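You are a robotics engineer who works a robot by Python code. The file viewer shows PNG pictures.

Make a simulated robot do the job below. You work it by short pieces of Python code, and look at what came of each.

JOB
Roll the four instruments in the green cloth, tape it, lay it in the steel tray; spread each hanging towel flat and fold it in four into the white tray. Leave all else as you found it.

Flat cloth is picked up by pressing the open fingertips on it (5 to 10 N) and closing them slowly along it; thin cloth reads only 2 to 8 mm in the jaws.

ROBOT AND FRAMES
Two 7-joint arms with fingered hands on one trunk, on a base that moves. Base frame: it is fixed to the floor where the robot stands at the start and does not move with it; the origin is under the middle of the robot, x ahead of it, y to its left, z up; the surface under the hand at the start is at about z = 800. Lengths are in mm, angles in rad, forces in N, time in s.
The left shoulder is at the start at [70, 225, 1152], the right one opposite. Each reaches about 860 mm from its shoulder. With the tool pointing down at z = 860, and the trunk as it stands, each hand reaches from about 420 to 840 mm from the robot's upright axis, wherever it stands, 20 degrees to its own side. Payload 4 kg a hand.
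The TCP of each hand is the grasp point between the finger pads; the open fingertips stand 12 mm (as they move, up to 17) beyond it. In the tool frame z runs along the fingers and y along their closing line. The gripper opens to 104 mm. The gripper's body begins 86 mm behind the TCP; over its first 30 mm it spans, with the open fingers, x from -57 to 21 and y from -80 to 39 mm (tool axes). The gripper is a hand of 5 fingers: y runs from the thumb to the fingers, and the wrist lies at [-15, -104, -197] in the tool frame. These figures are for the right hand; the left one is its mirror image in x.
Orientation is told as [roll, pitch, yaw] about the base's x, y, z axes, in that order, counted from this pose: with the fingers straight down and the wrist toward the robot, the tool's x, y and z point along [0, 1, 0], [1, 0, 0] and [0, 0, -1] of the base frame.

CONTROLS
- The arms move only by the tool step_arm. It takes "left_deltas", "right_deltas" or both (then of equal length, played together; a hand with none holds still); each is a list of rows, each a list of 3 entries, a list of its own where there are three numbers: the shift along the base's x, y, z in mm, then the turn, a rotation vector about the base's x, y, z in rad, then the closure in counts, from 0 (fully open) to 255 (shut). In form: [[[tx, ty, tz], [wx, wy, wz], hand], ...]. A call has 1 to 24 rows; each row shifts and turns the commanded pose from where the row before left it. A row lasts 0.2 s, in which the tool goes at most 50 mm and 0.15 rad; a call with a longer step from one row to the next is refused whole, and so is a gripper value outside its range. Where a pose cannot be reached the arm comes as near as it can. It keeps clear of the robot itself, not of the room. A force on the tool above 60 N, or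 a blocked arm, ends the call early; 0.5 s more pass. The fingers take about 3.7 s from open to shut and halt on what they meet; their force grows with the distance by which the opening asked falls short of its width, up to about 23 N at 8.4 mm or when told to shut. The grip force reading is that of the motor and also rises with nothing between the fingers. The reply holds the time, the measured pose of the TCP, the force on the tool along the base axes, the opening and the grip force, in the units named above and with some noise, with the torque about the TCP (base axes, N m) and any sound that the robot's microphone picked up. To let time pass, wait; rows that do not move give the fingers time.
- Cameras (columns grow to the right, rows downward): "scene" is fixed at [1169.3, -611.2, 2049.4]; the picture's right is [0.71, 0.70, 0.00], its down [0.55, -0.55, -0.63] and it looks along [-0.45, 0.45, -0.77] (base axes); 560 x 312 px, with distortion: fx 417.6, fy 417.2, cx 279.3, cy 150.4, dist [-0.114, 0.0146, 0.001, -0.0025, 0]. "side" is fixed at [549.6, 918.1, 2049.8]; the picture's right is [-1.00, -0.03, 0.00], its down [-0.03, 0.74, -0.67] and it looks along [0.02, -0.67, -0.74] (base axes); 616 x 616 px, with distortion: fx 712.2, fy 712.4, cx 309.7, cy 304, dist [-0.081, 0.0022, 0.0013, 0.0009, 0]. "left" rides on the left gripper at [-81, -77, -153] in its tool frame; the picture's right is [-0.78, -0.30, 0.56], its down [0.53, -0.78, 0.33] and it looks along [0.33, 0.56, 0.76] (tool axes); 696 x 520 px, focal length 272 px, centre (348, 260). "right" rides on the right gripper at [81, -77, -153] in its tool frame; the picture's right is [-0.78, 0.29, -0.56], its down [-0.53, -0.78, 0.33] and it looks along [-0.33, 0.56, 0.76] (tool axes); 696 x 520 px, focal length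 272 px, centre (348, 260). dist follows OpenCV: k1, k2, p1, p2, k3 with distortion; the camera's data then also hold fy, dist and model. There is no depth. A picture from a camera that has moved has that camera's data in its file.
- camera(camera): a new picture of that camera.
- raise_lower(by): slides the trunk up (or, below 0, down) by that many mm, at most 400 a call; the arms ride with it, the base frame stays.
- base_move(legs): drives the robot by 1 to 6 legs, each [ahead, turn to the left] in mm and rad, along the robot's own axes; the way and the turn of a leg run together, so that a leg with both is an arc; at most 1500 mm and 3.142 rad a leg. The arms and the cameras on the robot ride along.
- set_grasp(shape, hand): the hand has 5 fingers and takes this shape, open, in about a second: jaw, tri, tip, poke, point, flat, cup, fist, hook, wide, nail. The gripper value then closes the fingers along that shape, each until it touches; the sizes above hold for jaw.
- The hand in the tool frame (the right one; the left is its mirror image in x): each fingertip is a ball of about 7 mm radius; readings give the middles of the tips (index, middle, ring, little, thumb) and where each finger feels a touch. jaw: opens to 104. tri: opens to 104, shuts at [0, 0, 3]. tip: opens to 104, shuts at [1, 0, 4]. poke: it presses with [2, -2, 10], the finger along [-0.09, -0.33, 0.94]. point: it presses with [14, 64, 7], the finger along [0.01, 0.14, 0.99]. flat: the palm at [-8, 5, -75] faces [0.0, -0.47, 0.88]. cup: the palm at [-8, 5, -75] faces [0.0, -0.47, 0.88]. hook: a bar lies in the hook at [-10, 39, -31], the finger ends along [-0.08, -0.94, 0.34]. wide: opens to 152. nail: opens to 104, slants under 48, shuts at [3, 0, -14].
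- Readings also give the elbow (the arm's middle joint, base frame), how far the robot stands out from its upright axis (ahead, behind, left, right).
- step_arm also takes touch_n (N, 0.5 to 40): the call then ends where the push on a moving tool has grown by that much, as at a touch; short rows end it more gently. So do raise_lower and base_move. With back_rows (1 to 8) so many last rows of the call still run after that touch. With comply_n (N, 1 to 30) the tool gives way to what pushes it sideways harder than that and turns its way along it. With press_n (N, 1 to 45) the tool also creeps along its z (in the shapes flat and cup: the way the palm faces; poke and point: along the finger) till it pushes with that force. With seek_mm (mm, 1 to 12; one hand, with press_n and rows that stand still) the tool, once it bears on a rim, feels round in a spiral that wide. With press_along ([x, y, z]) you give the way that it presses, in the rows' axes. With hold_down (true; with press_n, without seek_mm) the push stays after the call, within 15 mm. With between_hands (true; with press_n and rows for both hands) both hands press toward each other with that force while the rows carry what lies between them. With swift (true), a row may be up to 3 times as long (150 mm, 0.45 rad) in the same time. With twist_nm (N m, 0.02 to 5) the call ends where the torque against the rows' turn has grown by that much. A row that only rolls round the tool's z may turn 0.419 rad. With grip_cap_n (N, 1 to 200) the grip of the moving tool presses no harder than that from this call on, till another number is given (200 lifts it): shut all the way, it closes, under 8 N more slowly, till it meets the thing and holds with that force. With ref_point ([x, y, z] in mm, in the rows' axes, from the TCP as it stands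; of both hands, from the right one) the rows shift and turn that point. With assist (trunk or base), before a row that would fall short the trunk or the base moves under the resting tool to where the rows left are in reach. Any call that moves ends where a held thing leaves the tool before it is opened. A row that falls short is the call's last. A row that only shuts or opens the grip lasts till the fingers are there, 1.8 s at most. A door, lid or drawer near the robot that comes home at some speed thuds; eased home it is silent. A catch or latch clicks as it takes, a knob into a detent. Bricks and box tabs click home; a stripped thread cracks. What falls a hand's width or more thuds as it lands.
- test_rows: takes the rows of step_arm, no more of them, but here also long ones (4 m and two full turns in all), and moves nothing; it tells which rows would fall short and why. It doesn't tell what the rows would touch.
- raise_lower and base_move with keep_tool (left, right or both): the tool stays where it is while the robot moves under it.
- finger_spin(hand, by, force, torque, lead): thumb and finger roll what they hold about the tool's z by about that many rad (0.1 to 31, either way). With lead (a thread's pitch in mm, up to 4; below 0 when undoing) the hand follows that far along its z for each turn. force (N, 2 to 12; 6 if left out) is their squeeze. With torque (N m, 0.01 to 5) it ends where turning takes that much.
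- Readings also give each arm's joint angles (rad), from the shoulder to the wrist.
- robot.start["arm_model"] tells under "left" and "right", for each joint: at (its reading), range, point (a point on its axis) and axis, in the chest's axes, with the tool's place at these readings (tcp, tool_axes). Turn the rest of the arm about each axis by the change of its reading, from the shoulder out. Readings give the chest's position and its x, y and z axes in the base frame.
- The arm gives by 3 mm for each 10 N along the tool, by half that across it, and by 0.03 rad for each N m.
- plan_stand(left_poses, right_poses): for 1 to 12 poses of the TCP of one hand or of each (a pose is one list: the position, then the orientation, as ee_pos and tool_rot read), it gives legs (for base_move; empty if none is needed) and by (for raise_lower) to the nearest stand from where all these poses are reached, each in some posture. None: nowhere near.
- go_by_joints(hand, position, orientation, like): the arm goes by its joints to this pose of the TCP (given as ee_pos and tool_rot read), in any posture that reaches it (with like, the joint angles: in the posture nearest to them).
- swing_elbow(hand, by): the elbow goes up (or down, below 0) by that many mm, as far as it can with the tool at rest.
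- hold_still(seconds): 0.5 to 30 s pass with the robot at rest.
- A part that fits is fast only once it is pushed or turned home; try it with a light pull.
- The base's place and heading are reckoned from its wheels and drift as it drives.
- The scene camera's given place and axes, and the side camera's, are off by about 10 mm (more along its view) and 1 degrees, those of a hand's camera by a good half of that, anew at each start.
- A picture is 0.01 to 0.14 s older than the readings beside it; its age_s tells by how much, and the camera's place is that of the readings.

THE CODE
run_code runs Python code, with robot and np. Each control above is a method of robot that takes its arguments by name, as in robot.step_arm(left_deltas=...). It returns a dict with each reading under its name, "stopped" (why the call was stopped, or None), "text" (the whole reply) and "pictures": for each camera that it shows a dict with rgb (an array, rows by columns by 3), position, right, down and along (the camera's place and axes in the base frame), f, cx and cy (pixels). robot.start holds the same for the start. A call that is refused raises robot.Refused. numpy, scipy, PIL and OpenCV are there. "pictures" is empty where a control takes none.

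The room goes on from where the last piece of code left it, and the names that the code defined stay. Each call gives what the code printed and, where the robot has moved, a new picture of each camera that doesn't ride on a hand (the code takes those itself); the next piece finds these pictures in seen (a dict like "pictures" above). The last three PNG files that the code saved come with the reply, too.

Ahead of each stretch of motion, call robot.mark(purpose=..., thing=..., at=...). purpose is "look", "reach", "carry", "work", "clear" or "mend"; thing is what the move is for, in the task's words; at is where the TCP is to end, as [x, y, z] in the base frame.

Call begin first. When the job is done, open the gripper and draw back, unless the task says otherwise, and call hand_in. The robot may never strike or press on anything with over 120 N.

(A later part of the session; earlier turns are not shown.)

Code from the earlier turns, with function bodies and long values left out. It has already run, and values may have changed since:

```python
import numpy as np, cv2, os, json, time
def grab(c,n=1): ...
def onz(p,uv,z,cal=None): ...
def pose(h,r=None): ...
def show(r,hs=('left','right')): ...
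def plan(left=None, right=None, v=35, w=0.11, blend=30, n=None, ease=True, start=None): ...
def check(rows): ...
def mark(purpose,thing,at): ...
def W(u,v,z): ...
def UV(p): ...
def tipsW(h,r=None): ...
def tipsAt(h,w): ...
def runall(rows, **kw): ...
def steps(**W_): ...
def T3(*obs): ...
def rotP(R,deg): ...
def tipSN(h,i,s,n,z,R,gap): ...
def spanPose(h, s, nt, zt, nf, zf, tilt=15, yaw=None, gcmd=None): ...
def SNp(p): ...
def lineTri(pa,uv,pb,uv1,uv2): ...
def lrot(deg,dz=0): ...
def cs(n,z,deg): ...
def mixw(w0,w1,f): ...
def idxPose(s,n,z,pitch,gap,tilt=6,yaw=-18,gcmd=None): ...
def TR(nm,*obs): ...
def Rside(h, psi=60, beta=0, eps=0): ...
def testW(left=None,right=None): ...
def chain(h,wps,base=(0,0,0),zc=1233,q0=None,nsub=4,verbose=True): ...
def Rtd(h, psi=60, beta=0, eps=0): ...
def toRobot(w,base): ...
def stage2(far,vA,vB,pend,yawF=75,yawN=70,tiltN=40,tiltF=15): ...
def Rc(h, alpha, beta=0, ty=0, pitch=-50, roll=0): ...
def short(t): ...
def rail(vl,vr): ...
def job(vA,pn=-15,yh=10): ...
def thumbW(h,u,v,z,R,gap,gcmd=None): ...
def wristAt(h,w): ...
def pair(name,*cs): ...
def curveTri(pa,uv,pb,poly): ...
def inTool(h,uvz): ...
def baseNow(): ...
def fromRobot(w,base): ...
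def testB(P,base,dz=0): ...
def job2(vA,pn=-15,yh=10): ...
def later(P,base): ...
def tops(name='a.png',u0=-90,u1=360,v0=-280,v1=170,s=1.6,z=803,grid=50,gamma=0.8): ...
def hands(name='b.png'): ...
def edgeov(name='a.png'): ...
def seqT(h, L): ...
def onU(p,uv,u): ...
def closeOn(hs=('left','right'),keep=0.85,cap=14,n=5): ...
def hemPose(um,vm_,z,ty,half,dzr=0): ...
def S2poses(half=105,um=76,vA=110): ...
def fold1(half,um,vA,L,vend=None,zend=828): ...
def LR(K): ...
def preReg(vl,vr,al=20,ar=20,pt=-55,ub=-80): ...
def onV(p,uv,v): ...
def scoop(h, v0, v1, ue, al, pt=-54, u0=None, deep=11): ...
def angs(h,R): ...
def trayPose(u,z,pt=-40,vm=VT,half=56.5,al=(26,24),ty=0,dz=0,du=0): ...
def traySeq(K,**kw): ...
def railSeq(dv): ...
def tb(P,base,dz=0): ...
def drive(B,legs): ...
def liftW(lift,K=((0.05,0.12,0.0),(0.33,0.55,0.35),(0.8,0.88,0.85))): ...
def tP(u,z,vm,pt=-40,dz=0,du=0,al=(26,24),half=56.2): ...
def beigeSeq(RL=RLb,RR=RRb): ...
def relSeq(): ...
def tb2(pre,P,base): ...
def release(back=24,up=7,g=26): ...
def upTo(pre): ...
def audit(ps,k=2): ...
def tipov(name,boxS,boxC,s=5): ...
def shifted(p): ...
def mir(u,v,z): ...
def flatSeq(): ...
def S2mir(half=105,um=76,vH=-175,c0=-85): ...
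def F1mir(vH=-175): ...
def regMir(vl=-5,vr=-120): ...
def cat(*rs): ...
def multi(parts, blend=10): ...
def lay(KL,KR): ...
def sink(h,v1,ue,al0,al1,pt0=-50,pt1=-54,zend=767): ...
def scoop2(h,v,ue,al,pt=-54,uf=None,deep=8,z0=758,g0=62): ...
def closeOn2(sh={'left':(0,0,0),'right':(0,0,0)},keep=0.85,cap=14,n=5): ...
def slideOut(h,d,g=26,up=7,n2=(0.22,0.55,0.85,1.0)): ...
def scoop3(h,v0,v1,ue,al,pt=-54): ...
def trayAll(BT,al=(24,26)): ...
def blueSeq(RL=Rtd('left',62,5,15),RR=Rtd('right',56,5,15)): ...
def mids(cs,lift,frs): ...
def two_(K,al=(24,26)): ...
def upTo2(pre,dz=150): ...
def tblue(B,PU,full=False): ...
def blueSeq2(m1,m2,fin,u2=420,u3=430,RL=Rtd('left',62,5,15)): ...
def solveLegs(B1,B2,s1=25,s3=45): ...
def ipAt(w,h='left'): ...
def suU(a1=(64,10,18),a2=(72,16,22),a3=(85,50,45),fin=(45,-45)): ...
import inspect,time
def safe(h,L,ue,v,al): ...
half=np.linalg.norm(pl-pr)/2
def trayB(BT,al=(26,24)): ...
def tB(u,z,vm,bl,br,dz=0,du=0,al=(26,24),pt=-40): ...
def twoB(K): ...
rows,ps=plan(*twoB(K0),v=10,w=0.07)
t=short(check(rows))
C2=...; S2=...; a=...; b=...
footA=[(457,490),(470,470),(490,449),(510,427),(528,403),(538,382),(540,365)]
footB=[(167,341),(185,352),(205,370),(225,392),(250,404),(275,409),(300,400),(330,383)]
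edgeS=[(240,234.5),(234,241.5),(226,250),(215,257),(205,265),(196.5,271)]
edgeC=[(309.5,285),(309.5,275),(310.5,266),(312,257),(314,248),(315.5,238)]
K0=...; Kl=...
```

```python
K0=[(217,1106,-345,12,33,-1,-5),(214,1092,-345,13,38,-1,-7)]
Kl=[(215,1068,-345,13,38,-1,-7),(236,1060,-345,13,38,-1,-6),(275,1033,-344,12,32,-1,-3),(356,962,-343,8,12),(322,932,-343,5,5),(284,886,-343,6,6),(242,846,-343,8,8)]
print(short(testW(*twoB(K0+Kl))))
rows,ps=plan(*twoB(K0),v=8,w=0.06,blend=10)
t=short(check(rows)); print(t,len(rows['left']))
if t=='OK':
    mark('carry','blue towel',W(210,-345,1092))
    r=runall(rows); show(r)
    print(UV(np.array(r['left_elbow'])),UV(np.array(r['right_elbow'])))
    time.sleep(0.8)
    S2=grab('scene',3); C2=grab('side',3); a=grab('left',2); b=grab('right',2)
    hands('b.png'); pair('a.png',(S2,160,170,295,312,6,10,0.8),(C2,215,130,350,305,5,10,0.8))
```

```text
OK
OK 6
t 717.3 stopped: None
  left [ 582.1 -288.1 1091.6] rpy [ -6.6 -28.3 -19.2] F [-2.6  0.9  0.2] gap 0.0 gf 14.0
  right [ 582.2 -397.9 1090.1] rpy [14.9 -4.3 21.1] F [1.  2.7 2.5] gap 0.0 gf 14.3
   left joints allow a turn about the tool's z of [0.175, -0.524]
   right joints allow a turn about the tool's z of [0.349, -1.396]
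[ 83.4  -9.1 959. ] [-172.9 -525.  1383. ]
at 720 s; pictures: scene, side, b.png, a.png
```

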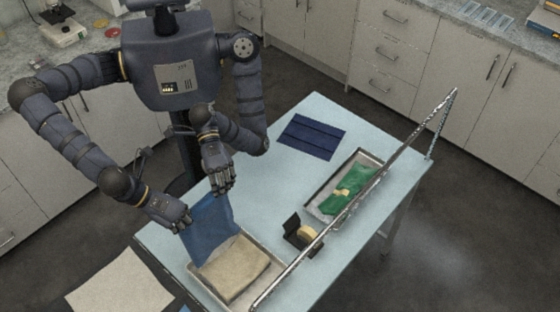

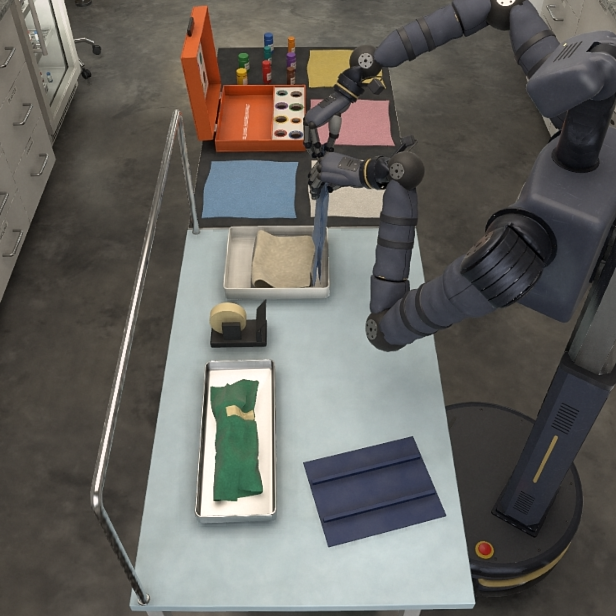

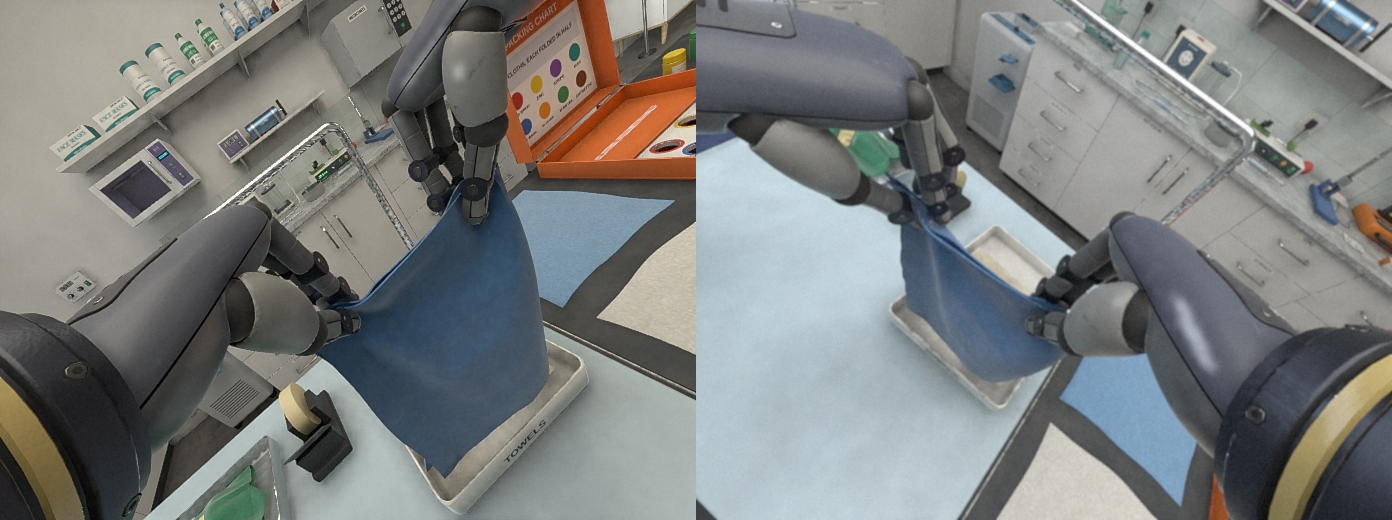

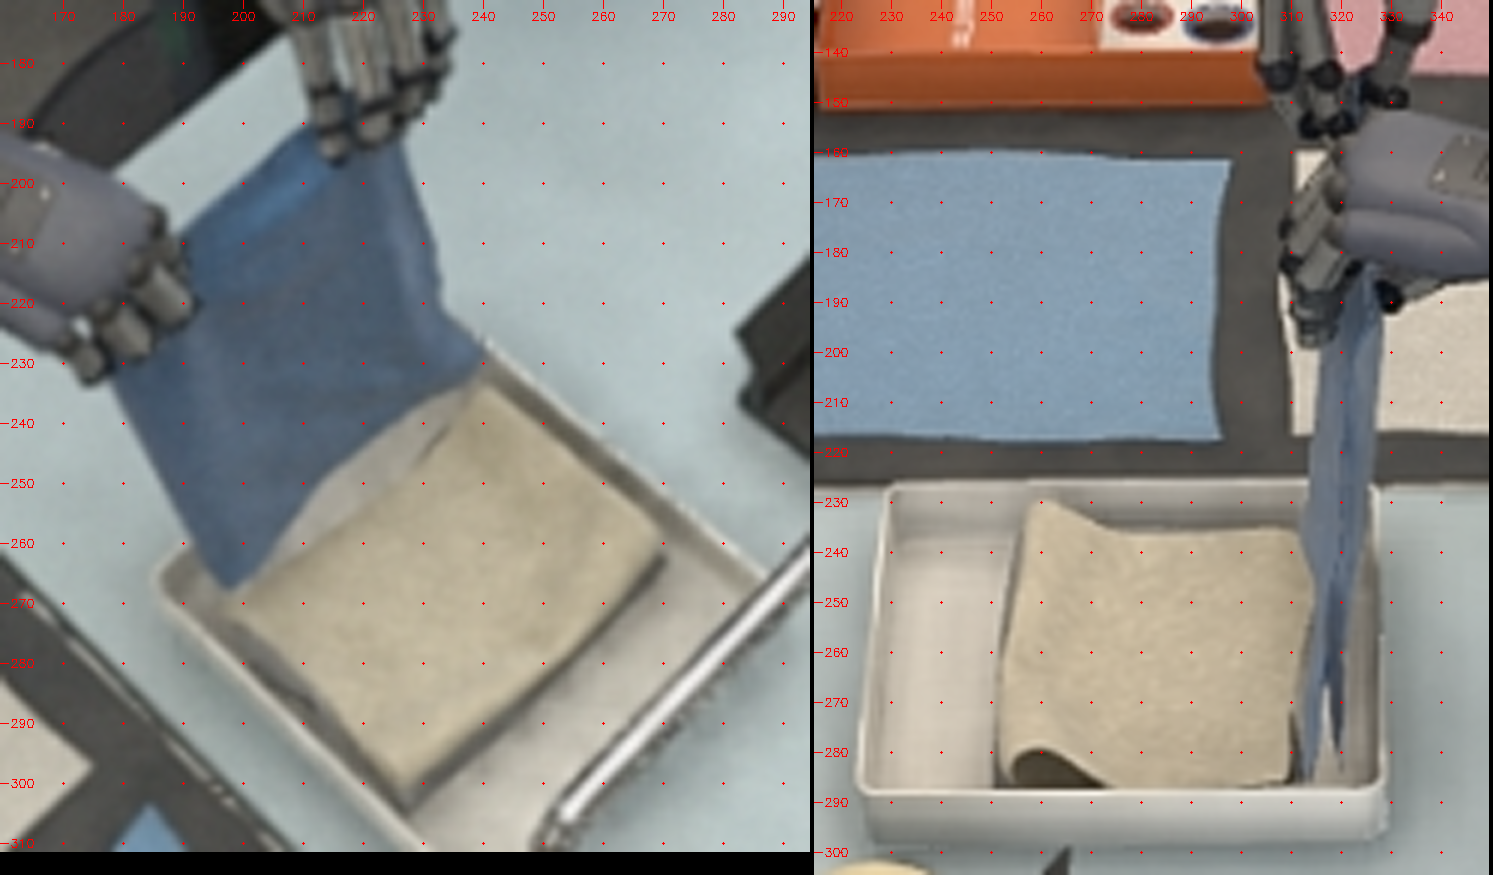

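```python
TR('L far layer',(C2,(312,286.5)),(S2,(240.5,227.5)))
TR('L near layer',(C2,(320,285)),(a,(445,479)))
TR('R tip',(C2,(315,238)),(S2,(197.5,268)))
print(onU(S2,(197.5,268),225),onU(S2,(213,250),218),onU(S2,(225,239),218))
pair('a.png',(a,390,400,500,520,7,10,0.8),(b,180,270,290,390,7,10,0.8))
print('rim',[UV(onz(C2,uv,837)[0]).round(0) for uv in [(312,287.5),(312,226),(328,260),(226,260)]])
```

```text
L far layer [ 234.  -235.   841.9] [ 0.7 -0.3  1.   0.5]
L near layer [ 215.5 -250.8  828.2] [ 0.4  0.3 -0.1 -0.2]
R tip [ 225.5 -421.8  821.9] [ 0.3 -0.1  0.3  0.2]
[ 225.  -422.4  823.7] [ 218.  -348.9  830.1] [ 218.  -295.8  830.5]
rim [array([ 236., -235.,  837.]), array([ 233., -450.,  837.]), array([ 196., -326.,  837.]), array([ 443., -329.,  837.])]
at 720 s; pictures: a.png
```

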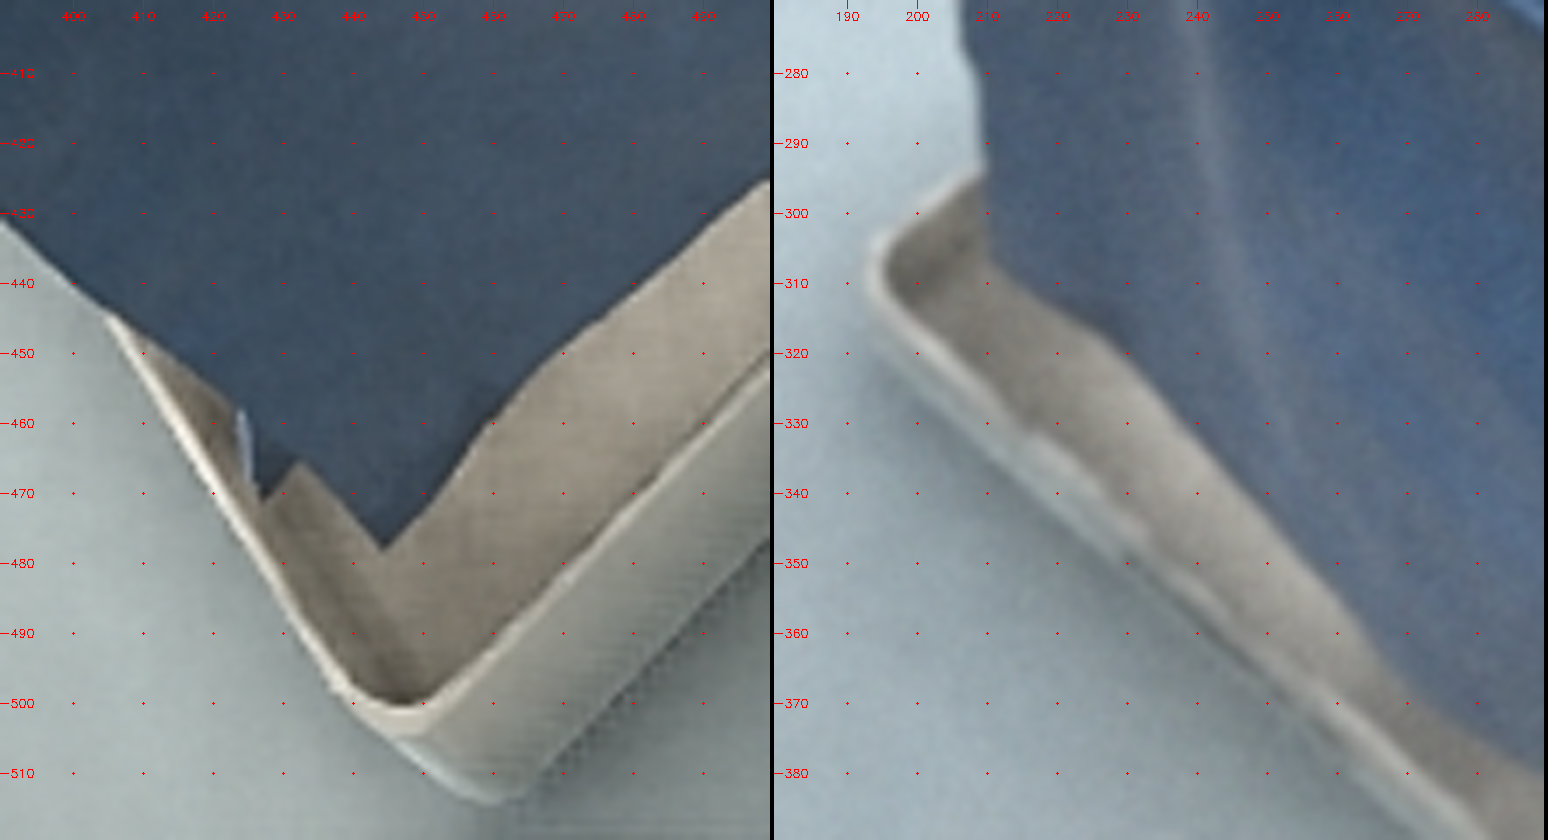

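```python
Ka=[(214,1086,-350,13,38,1.5,-7),(215,1066,-350,13,38,1.5,-7),(236,1058,-349,13,38,1,-6)]
Kb=[(275,1031,-347,12,32,0,-3),(355,965,-344,8,14,0,0)]
rows,ps=multi([twoB(Ka)+(9,),twoB(Kb)+(15,)],blend=8)
for h in rows:
    x=rows[h][-1]; rows[h][-1]=[[0.65*z for z in x[0]],[0.65*z for z in x[1]],x[2]]; rows[h].append([[0.35*z for z in x[0]],[0.35*z for z in x[1]],x[2]])
t=short(check(rows)); print(t,len(rows['left']))
if t=='OK':
    mark('work','blue towel',W(355,-344,965))
    r=runall(rows); show(r)
    print(UV(pose('left')[0]),UV(pose('right')[0]),UV(np.array(r['left_elbow'])),UV(np.array(r['right_elbow'])))
    S2=grab('scene',3); C2=grab('side',3); a=grab('left',2); b=grab('right',2)
    hands('b.png'); pair('a.png',(S2,160,190,295,312,6,10,0.8),(C2,215,170,350,305,6,10,0.8))
```

```text
OK 18
t 724.2 stopped: None
  left [ 723.1 -278.9  964.5] rpy [ -4.3 -32.1 -20.6] F [-1.7 -0.3 -0.6] gap 0.0 gf 13.7
  right [ 728.8 -388.5  964.5] rpy [  6.1 -27.1  23.5] F [1.3 1.9 2.2] gap 0.0 gf 13.9
   left joints allow a turn about the tool's z of [0.0, -0.873]
   right joints allow a turn about the tool's z of [2.443, -0.524]
[ 354.7 -289.1  964.5] [ 354.5 -398.8  964.5] [ 97.4  83.3 948. ] [ -98.9 -509.  1187. ]
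at 724 s; pictures: scene, side, b.png, a.png
```

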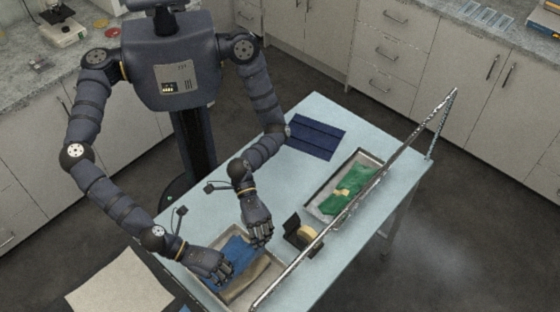

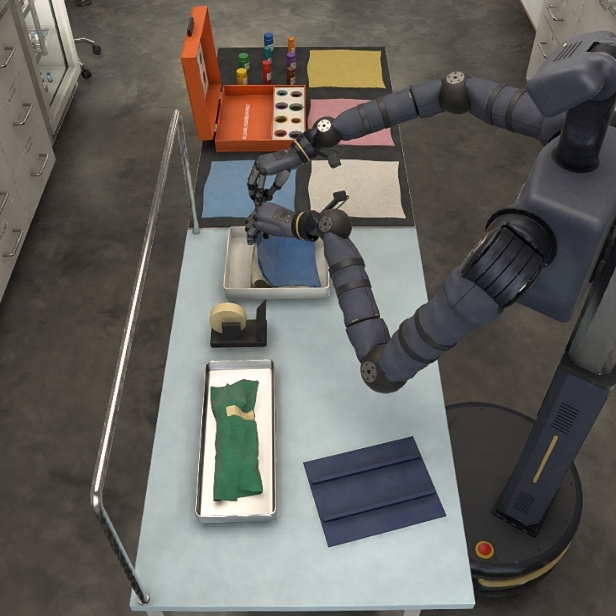

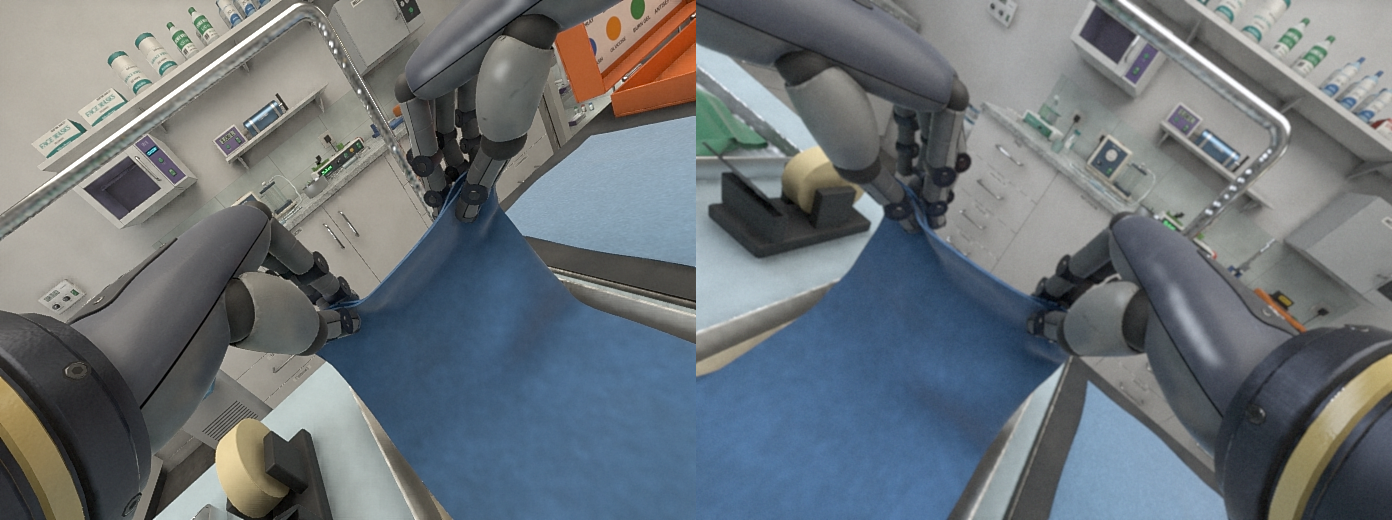

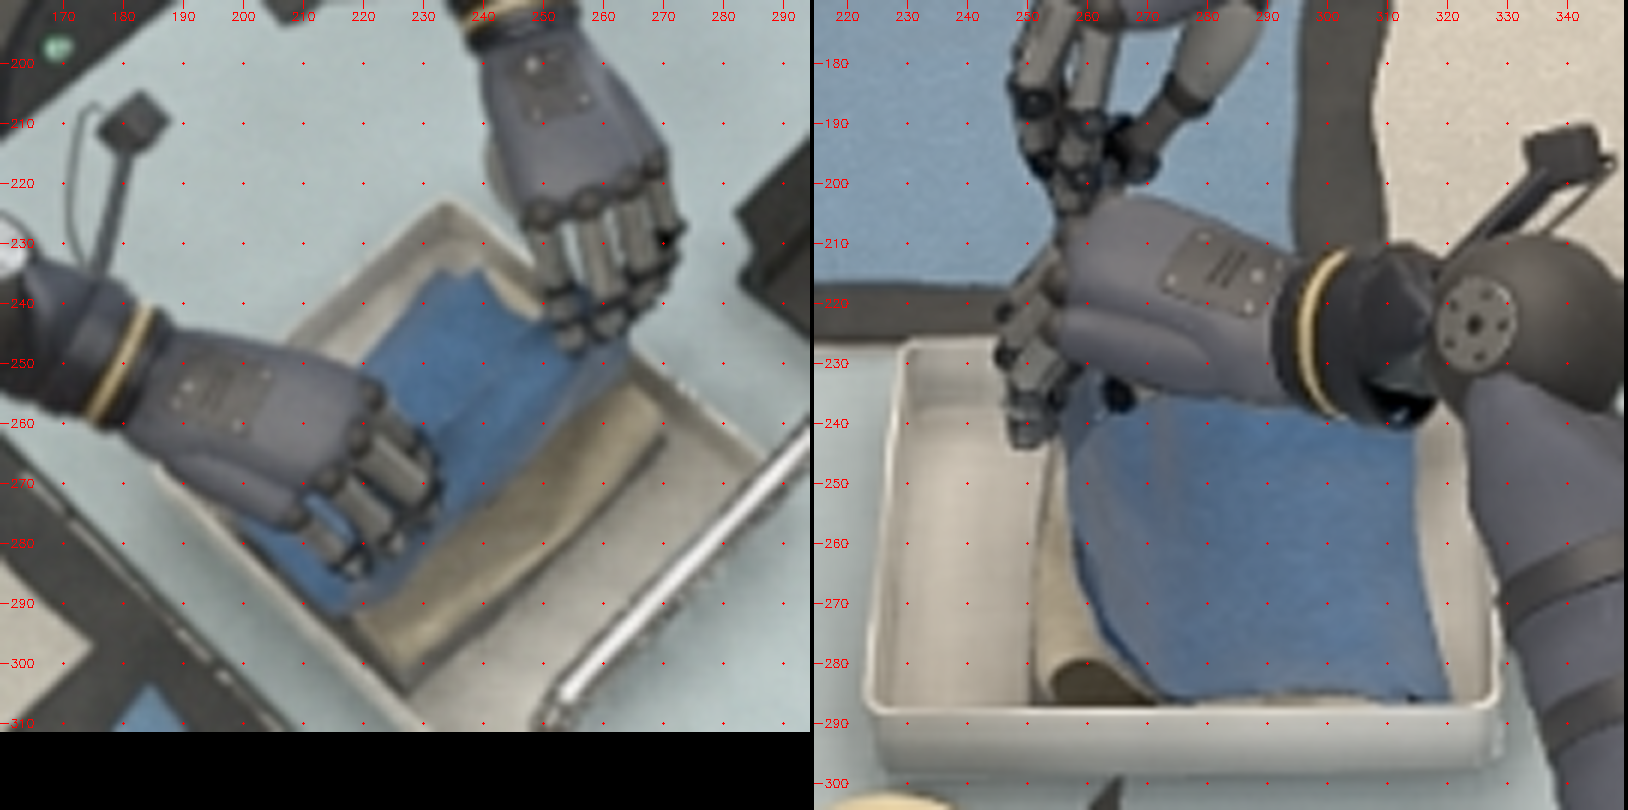

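```python
TR('L corner',(C2,(320.7,285.5)),(S2,(233,234.5)))
TR('L corner2',(C2,(315,286.5)),(S2,(239,234)))
eS=[(233,234.5),(228,240),(223,245.5),(219,250.5)]
for uv in [(319,279),(317,271),(315.5,264)]: print(uv,curveTri(C2,uv,S2,eS))
for uv in [(315,258),(314.5,250),(314.7,241)]: print(UV(onz(C2,uv,810)[0]).round(1))
print(UV(onz(S2,(198,275),815)[0]),UV(onz(S2,(215,292),835)[0]))
pair('a.png',(S2,185,220,275,305,9,10,0.8),(C2,250,225,335,295,9,10,0.8))
print(tipsW('left'),tipsW('right'))
```

```text
L corner [ 215.7 -262.2  814.4] [-0.5  0.2 -0.6 -0.3]
L corner2 [ 230.5 -250.6  822.7] [-0.9  0.4 -1.2 -0.7]
(319, 279) (array([ 232.6,  280.7, 1401.2]), 253.6)
(317, 271) (array([ 235.1,  273.4, 1408.2]), 254.1)
(315.5, 264) (array([ 236.9,  267.2, 1414.5]), 254.6)
[ 226.9 -361.3  810. ]
[ 227.8 -390.   810. ]
[ 226.8 -423.   810. ]
[ 240.  -435.3  815. ] [ 327.3 -440.1  835. ]
[[ 358.  -296.7  963.1]
 [ 363.3 -281.8  962.4]
 [ 365.4 -264.1  962.7]
 [ 369.6 -247.6  973.4]
 [ 349.2 -285.4  955.2]] [[ 360.  -391.3  963.7]
 [ 363.9 -406.1  961. ]
 [ 365.7 -423.9  961.1]
 [ 368.2 -440.   973.2]
 [ 350.7 -399.9  958.2]]
at 724 s; pictures: a.png
```

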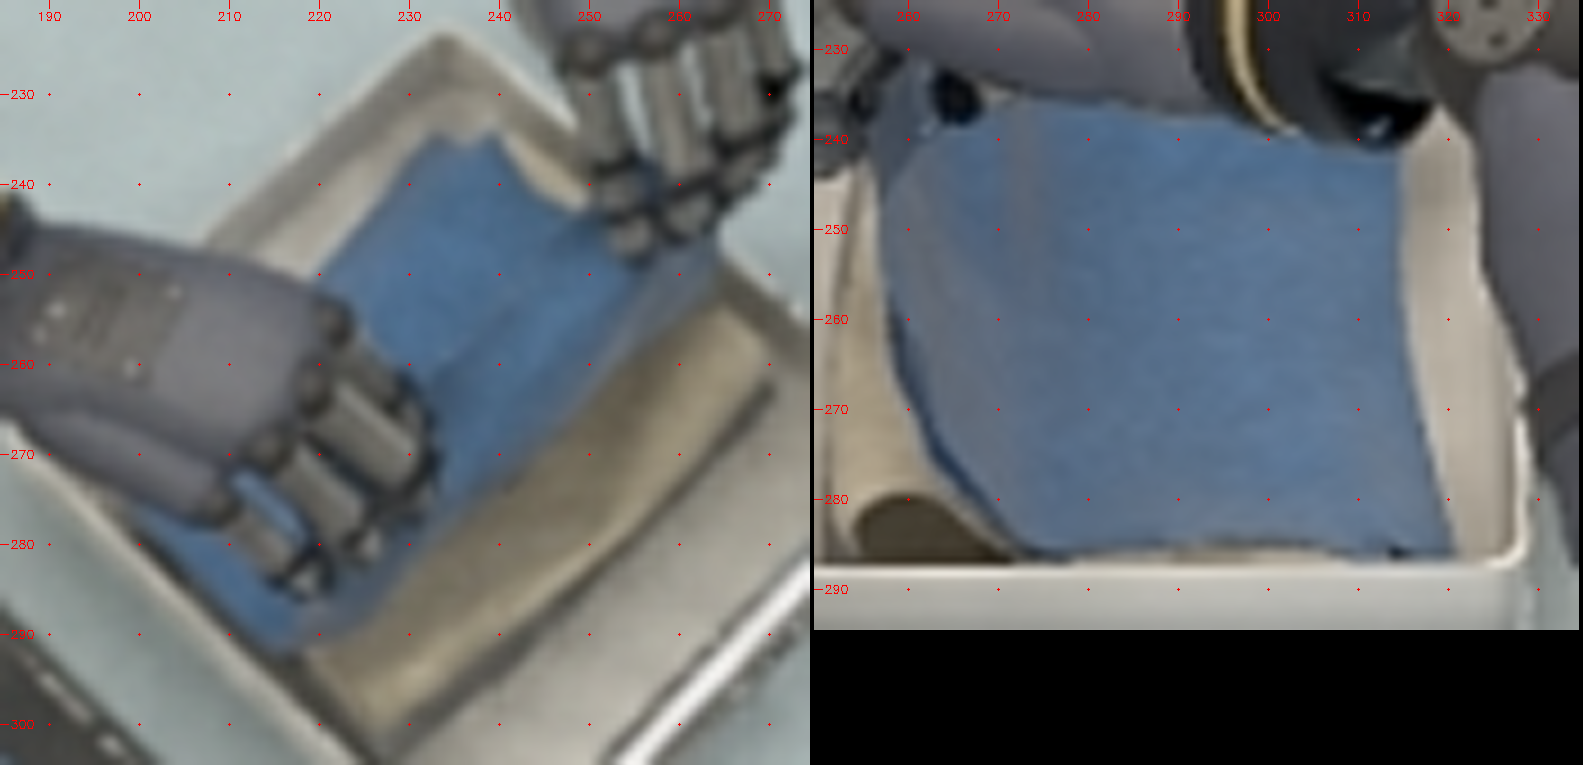

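```python
Kc=[(322,936,-345,7,10,0,2),(286,893,-346,7,8,-1,4),(257,857,-347,8,8,-2,6)]
rows,ps=plan(*twoB(Kc),v=15,blend=20)
t=short(check(rows)); print(t,len(rows['left']), short(testW(*twoB(Kc+[(245,843,-347,8,8,-3,7),(207,865,-347,8,8,-3,7),(170,960,-347,5,5,-3,7)]))))
if t=='OK':
    mark('work','blue towel',W(248,-347,842))
    r=runall(rows); show(r)
    print(UV(pose('left')[0]),UV(pose('right')[0]),UV(np.array(r['left_elbow'])),UV(np.array(r['right_elbow'])))
    S2=grab('scene',3); C2=grab('side',3); a=grab('left',2); b=grab('right',2)
    hands('b.png'); pair('a.png',(S2,175,205,295,312,7,10,0.8),(C2,225,205,345,305,7,10,0.8))
```

```text
OK 11 OK
t 727.0 stopped: None
  left [ 625.9 -287.7  856.7] rpy [ -4.  -33.3 -20.2] F [-1.9  0.1  1.2] gap 0.0 gf 14.2
  right [ 637.  -397.   855.1] rpy [  3.8 -32.4  25.1] F [0.6 1.4 2.3] gap 0.0 gf 13.8
   left joints allow a turn about the tool's z of [0.698, -0.698]
   right joints allow a turn about the tool's z of [3.665, -1.396]
[ 257.2 -292.6  856.7] [ 262.4 -402.3  855.1] [ 21.8 110.3 916. ] [-192.4 -533.9 1080. ]
at 727 s; pictures: scene, side, b.png, a.png
```

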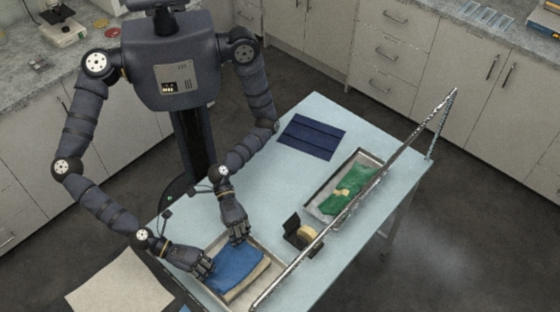

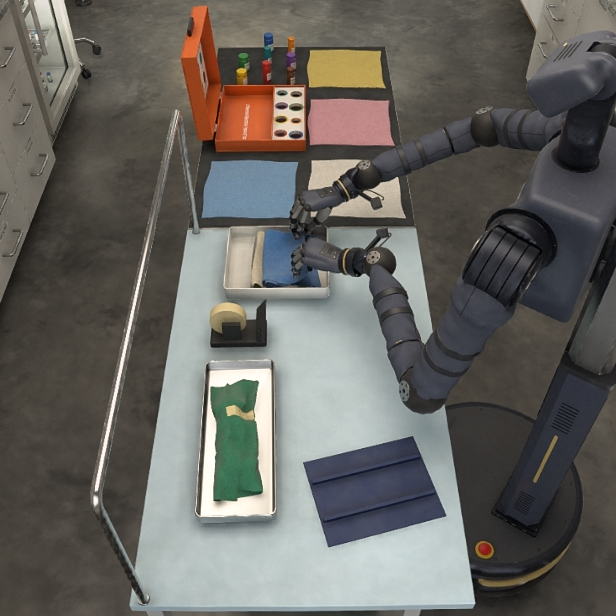

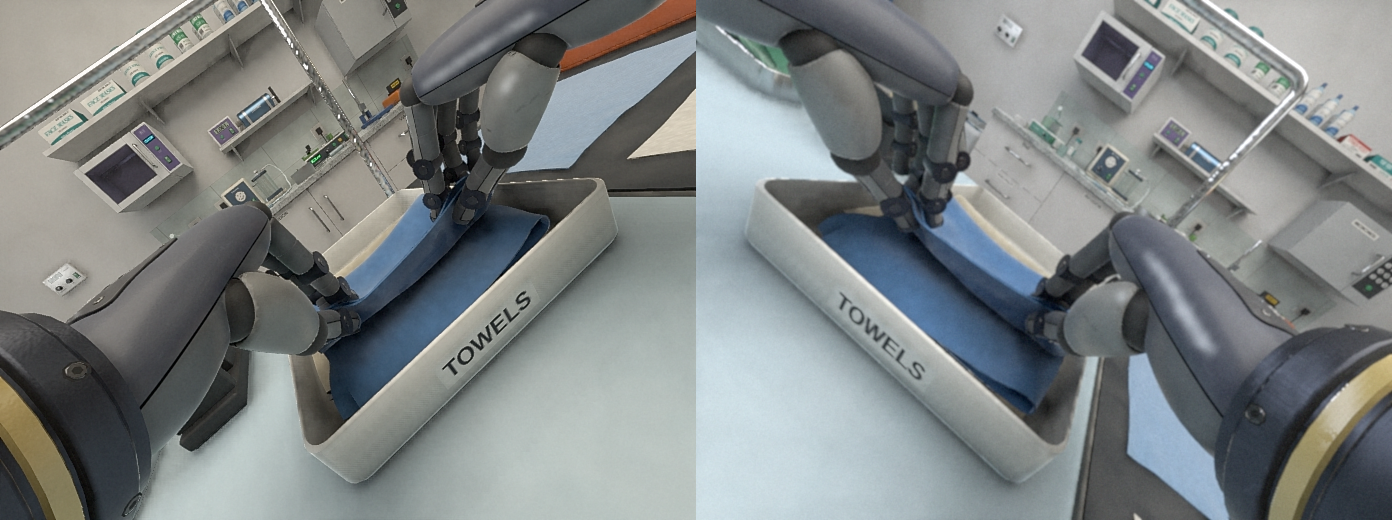

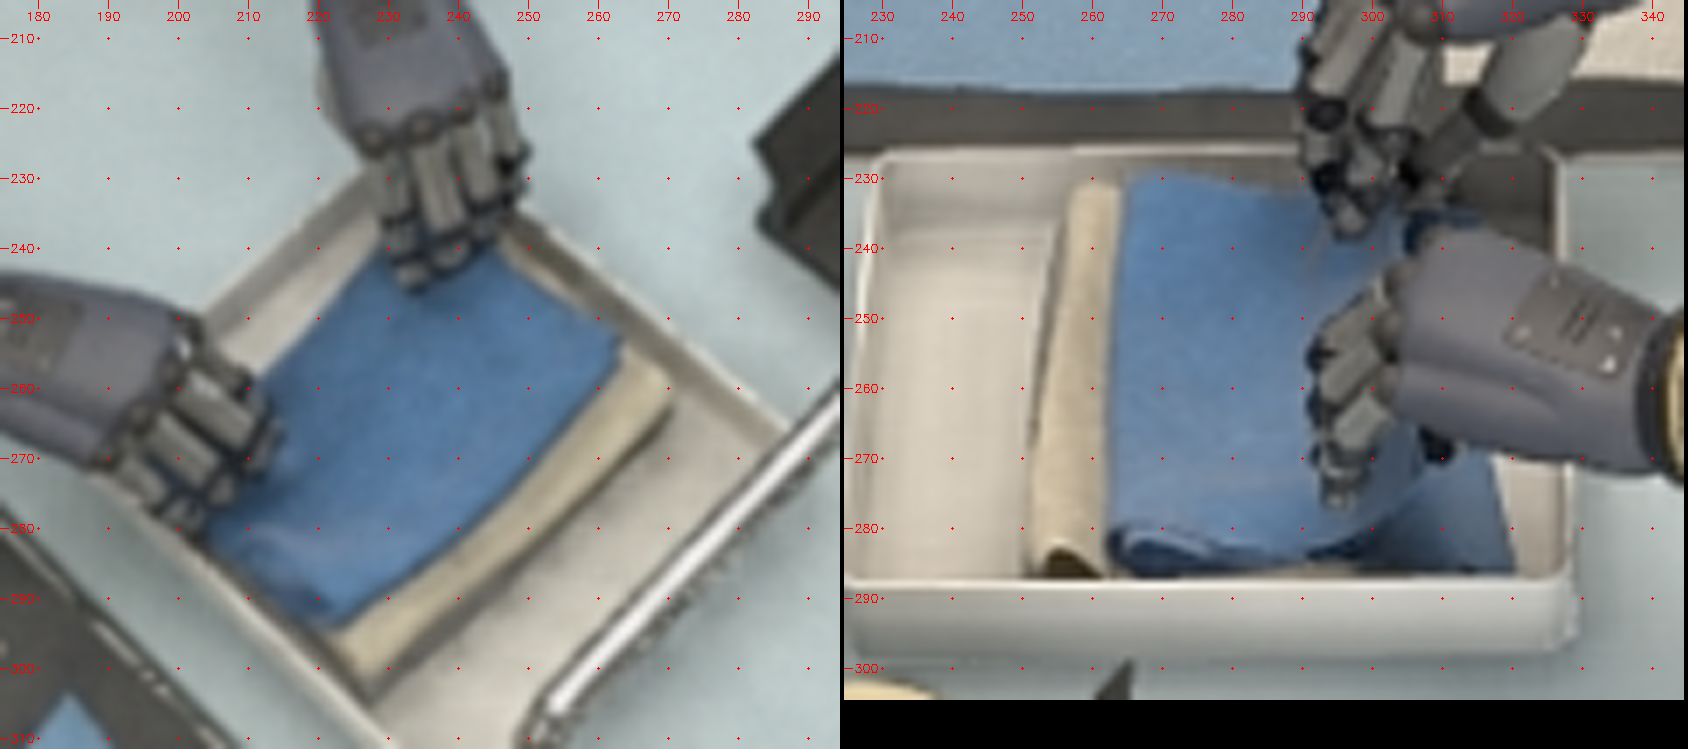

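```python
rows,ps=plan(*twoB([(244,844,-347,8,8,-3,6)]),v=8,n=3)
t=short(check(rows)); print(t)
if t=='OK':
    mark('work','blue towel',W(247,-347,842))
    r=runall(rows); print(r['stopped'],r['left_contact_force'],r['right_contact_force'])
    Wd=release(back=21,up=14)
    for h in Wd: print([tipsAt(h,w)[4].round(0).tolist() for w in Wd[h][4:]])
    rows=steps(**Wd); t=short(check(rows)); print(t)
    if t=='OK' and not r['stopped']:
        mark('clear','blue towel',(Wd['left'][-1][0]+Wd['right'][-1][0])/2)
        r=runall(rows); show(r)
    print(tipsW('left'),tipsW('right'))
    S2=grab('scene',3); C2=grab('side',3); a=grab('left',2); b=grab('right',2)
    hands('b.png'); pair('a.png',(S2,175,205,295,312,7,10,0.8),(C2,225,205,345,305,7,10,0.8))
```

```text
OK
None [-0.1, -1.1, -0.6] [0.8, 0.3, 3.6]
[[227.0, -285.0, 838.0], [222.0, -285.0, 839.0], [215.0, -285.0, 843.0], [209.0, -285.0, 849.0], [206.0, -285.0, 852.0]]
[[233.0, -407.0, 834.0], [228.0, -407.0, 835.0], [221.0, -407.0, 839.0], [214.0, -407.0, 846.0], [212.0, -407.0, 848.0]]
OK
t 730.7 stopped: None
  left [ 589.8 -287.8  866.3] rpy [ -4.3 -32.6 -20.5] F [-1.1  1.6 -0.6] gap 26.8 gf 0.0
  right [ 602.4 -398.3  862.9] rpy [  4.  -32.7  24.6] F [ 4.2 -0.7  0.6] gap 25.8 gf 0.0
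   left joints allow a turn about the tool's z of [0.698, -0.698]
   right joints allow a turn about the tool's z of [3.84, -4.887]
[[ 236.8 -303.6  873.7]
 [ 242.9 -288.9  873.4]
 [ 250.2 -273.2  875.4]
 [ 251.5 -256.7  885.8]
 [ 205.  -284.5  852.3]] [[ 242.4 -388.1  871.1]
 [ 249.5 -404.5  869.5]
 [ 255.3 -419.8  873. ]
 [ 257.5 -437.   882.7]
 [ 212.1 -408.   848.3]]
at 731 s; pictures: scene, side, b.png, a.png
```

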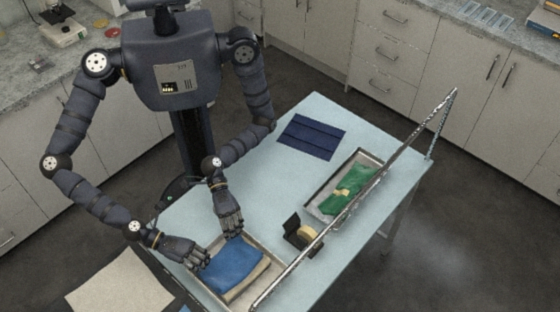

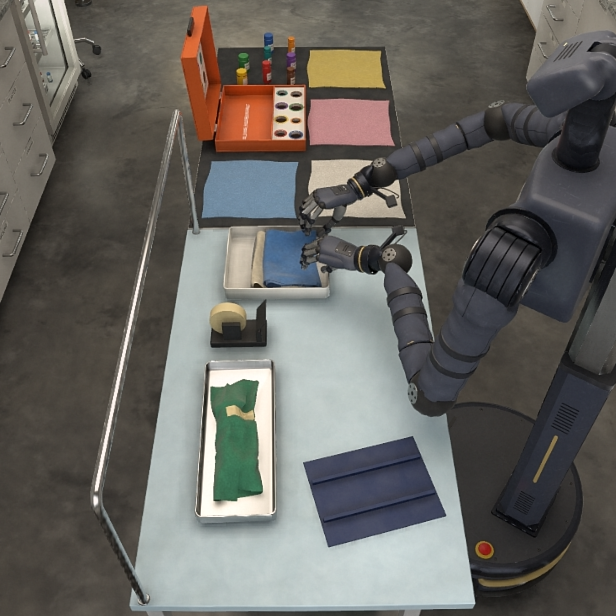

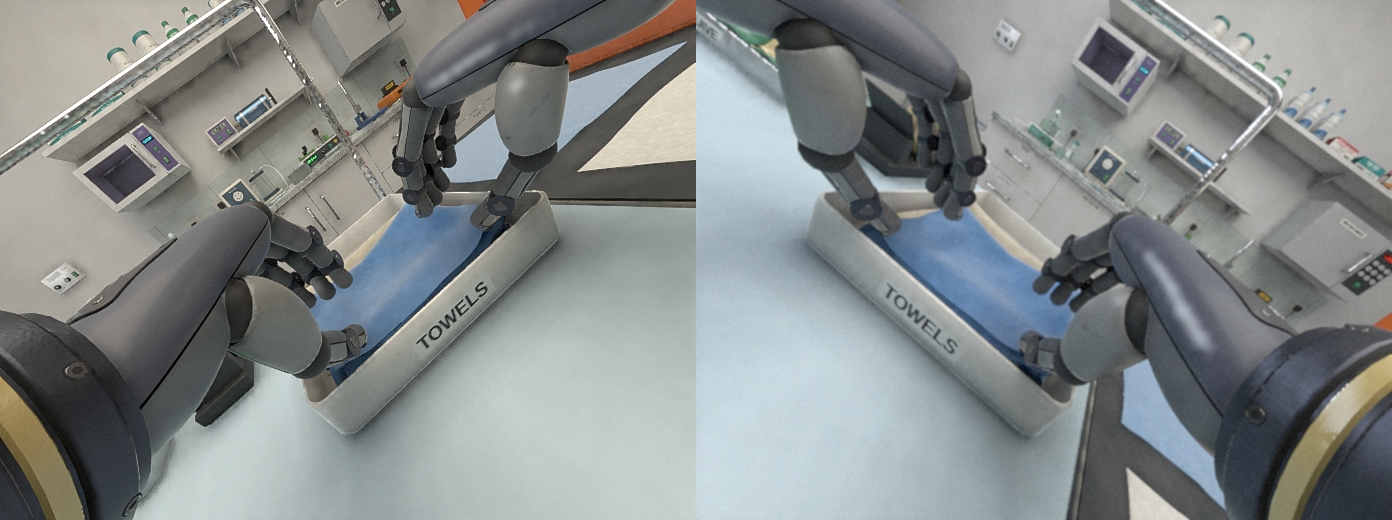

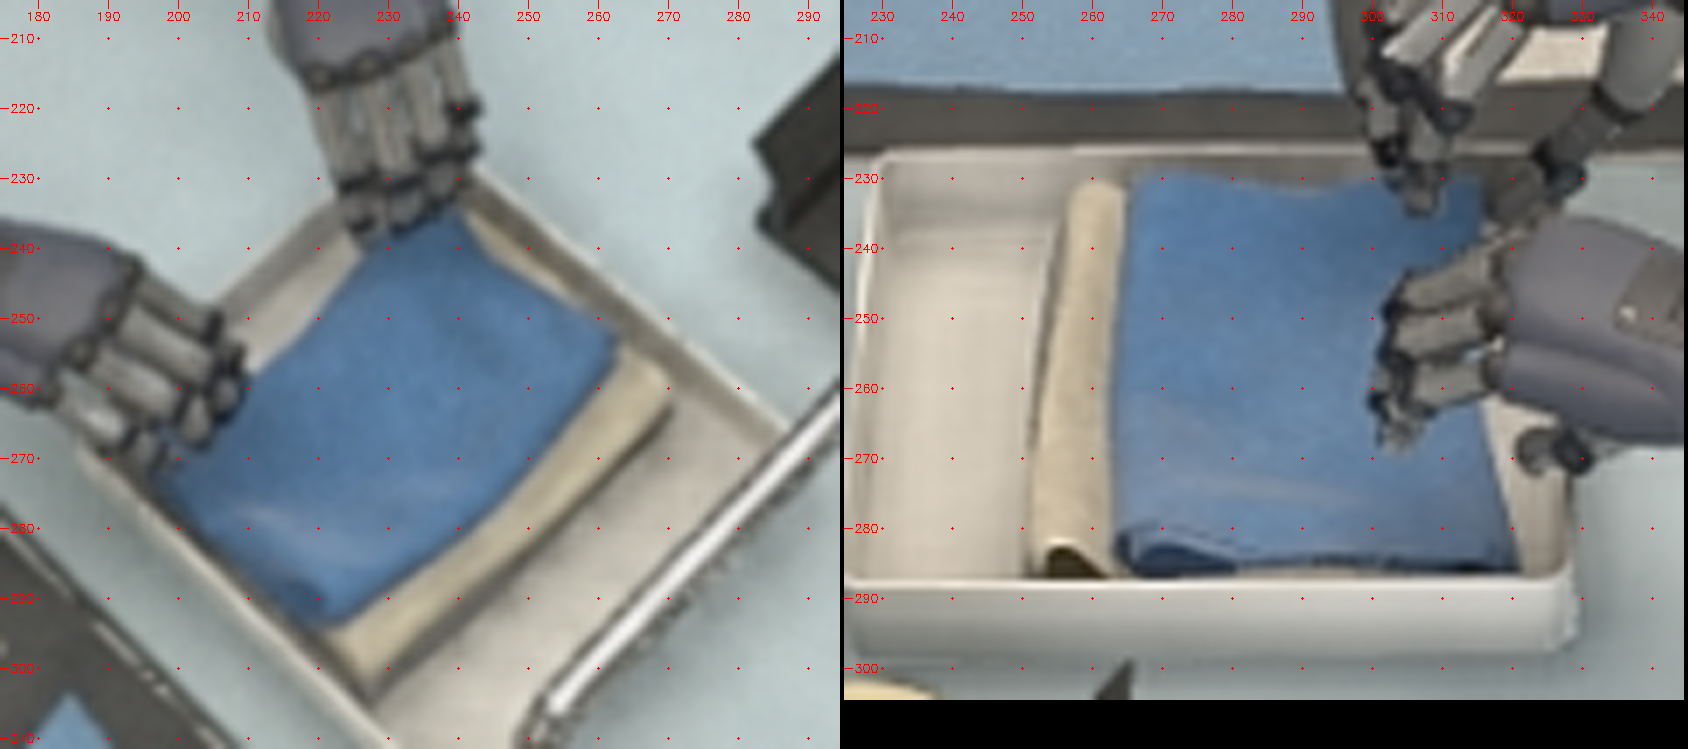

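```python
Lw=[(W(212,-288,905),Rc('left',26,8,0,-40),40),(W(110,-215,1030),Rc('left',26,0,0,-42),104)]
Rw=[(W(218,-407,902),Rc('right',24,8,0,-40),40),(W(110,-440,1030),Rc('right',28,0,0,-42),104)]
rows,ps=plan(Lw,Rw,v=17,blend=25)
t=short(check(rows)); print(t,len(rows['left']),[x[2] for x in rows['left']])
if t=='OK':
    mark('clear','blue towel',W(110,-328,1030))
    r=runall(rows); show(r)
    print(UV(pose('left')[0]),UV(pose('right')[0]),UV(np.array(r['left_elbow'])),UV(np.array(r['right_elbow'])))
    S2=grab('scene',4); C2=grab('side',4); a=grab('left',2); b=grab('right',2)
    hands('b.png'); pair('a.png',(S2,175,205,295,312,7,10,0.8),(C2,215,205,345,305,7,10,0.8))
    pair('c.png',(S2,265,105,400,260,6,0,0.8),(C2,180,290,470,560,3,0,0.8))
```

```text
OK 14 [157, 157, 0, 0, 0, 0, 0, 0, 0, 0, 0, 0, 0, 0]
t 734.3 stopped: None
  left [ 474.6 -218.2 1029.7] rpy [  0.  -41.7 -23. ] F [-2.9  3.6 -0.4] gap 104.0 gf 0.0
  right [ 486.3 -443.2 1030.6] rpy [ -0.2 -41.9  31.3] F [ 1.8 -1.4  1.1] gap 97.4 gf 0.1
   left joints allow a turn about the tool's z of [0.0, 0.0]
   right joints allow a turn about the tool's z of [2.793, -6.283]
[ 109.9 -215.  1029.7] [ 109.4 -440.3 1030.6] [ 49.8 110.9 925. ] [-370.8 -592.4 1164. ]
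at 740 s; pictures: scene, side, b.png, a.png, c.png
```

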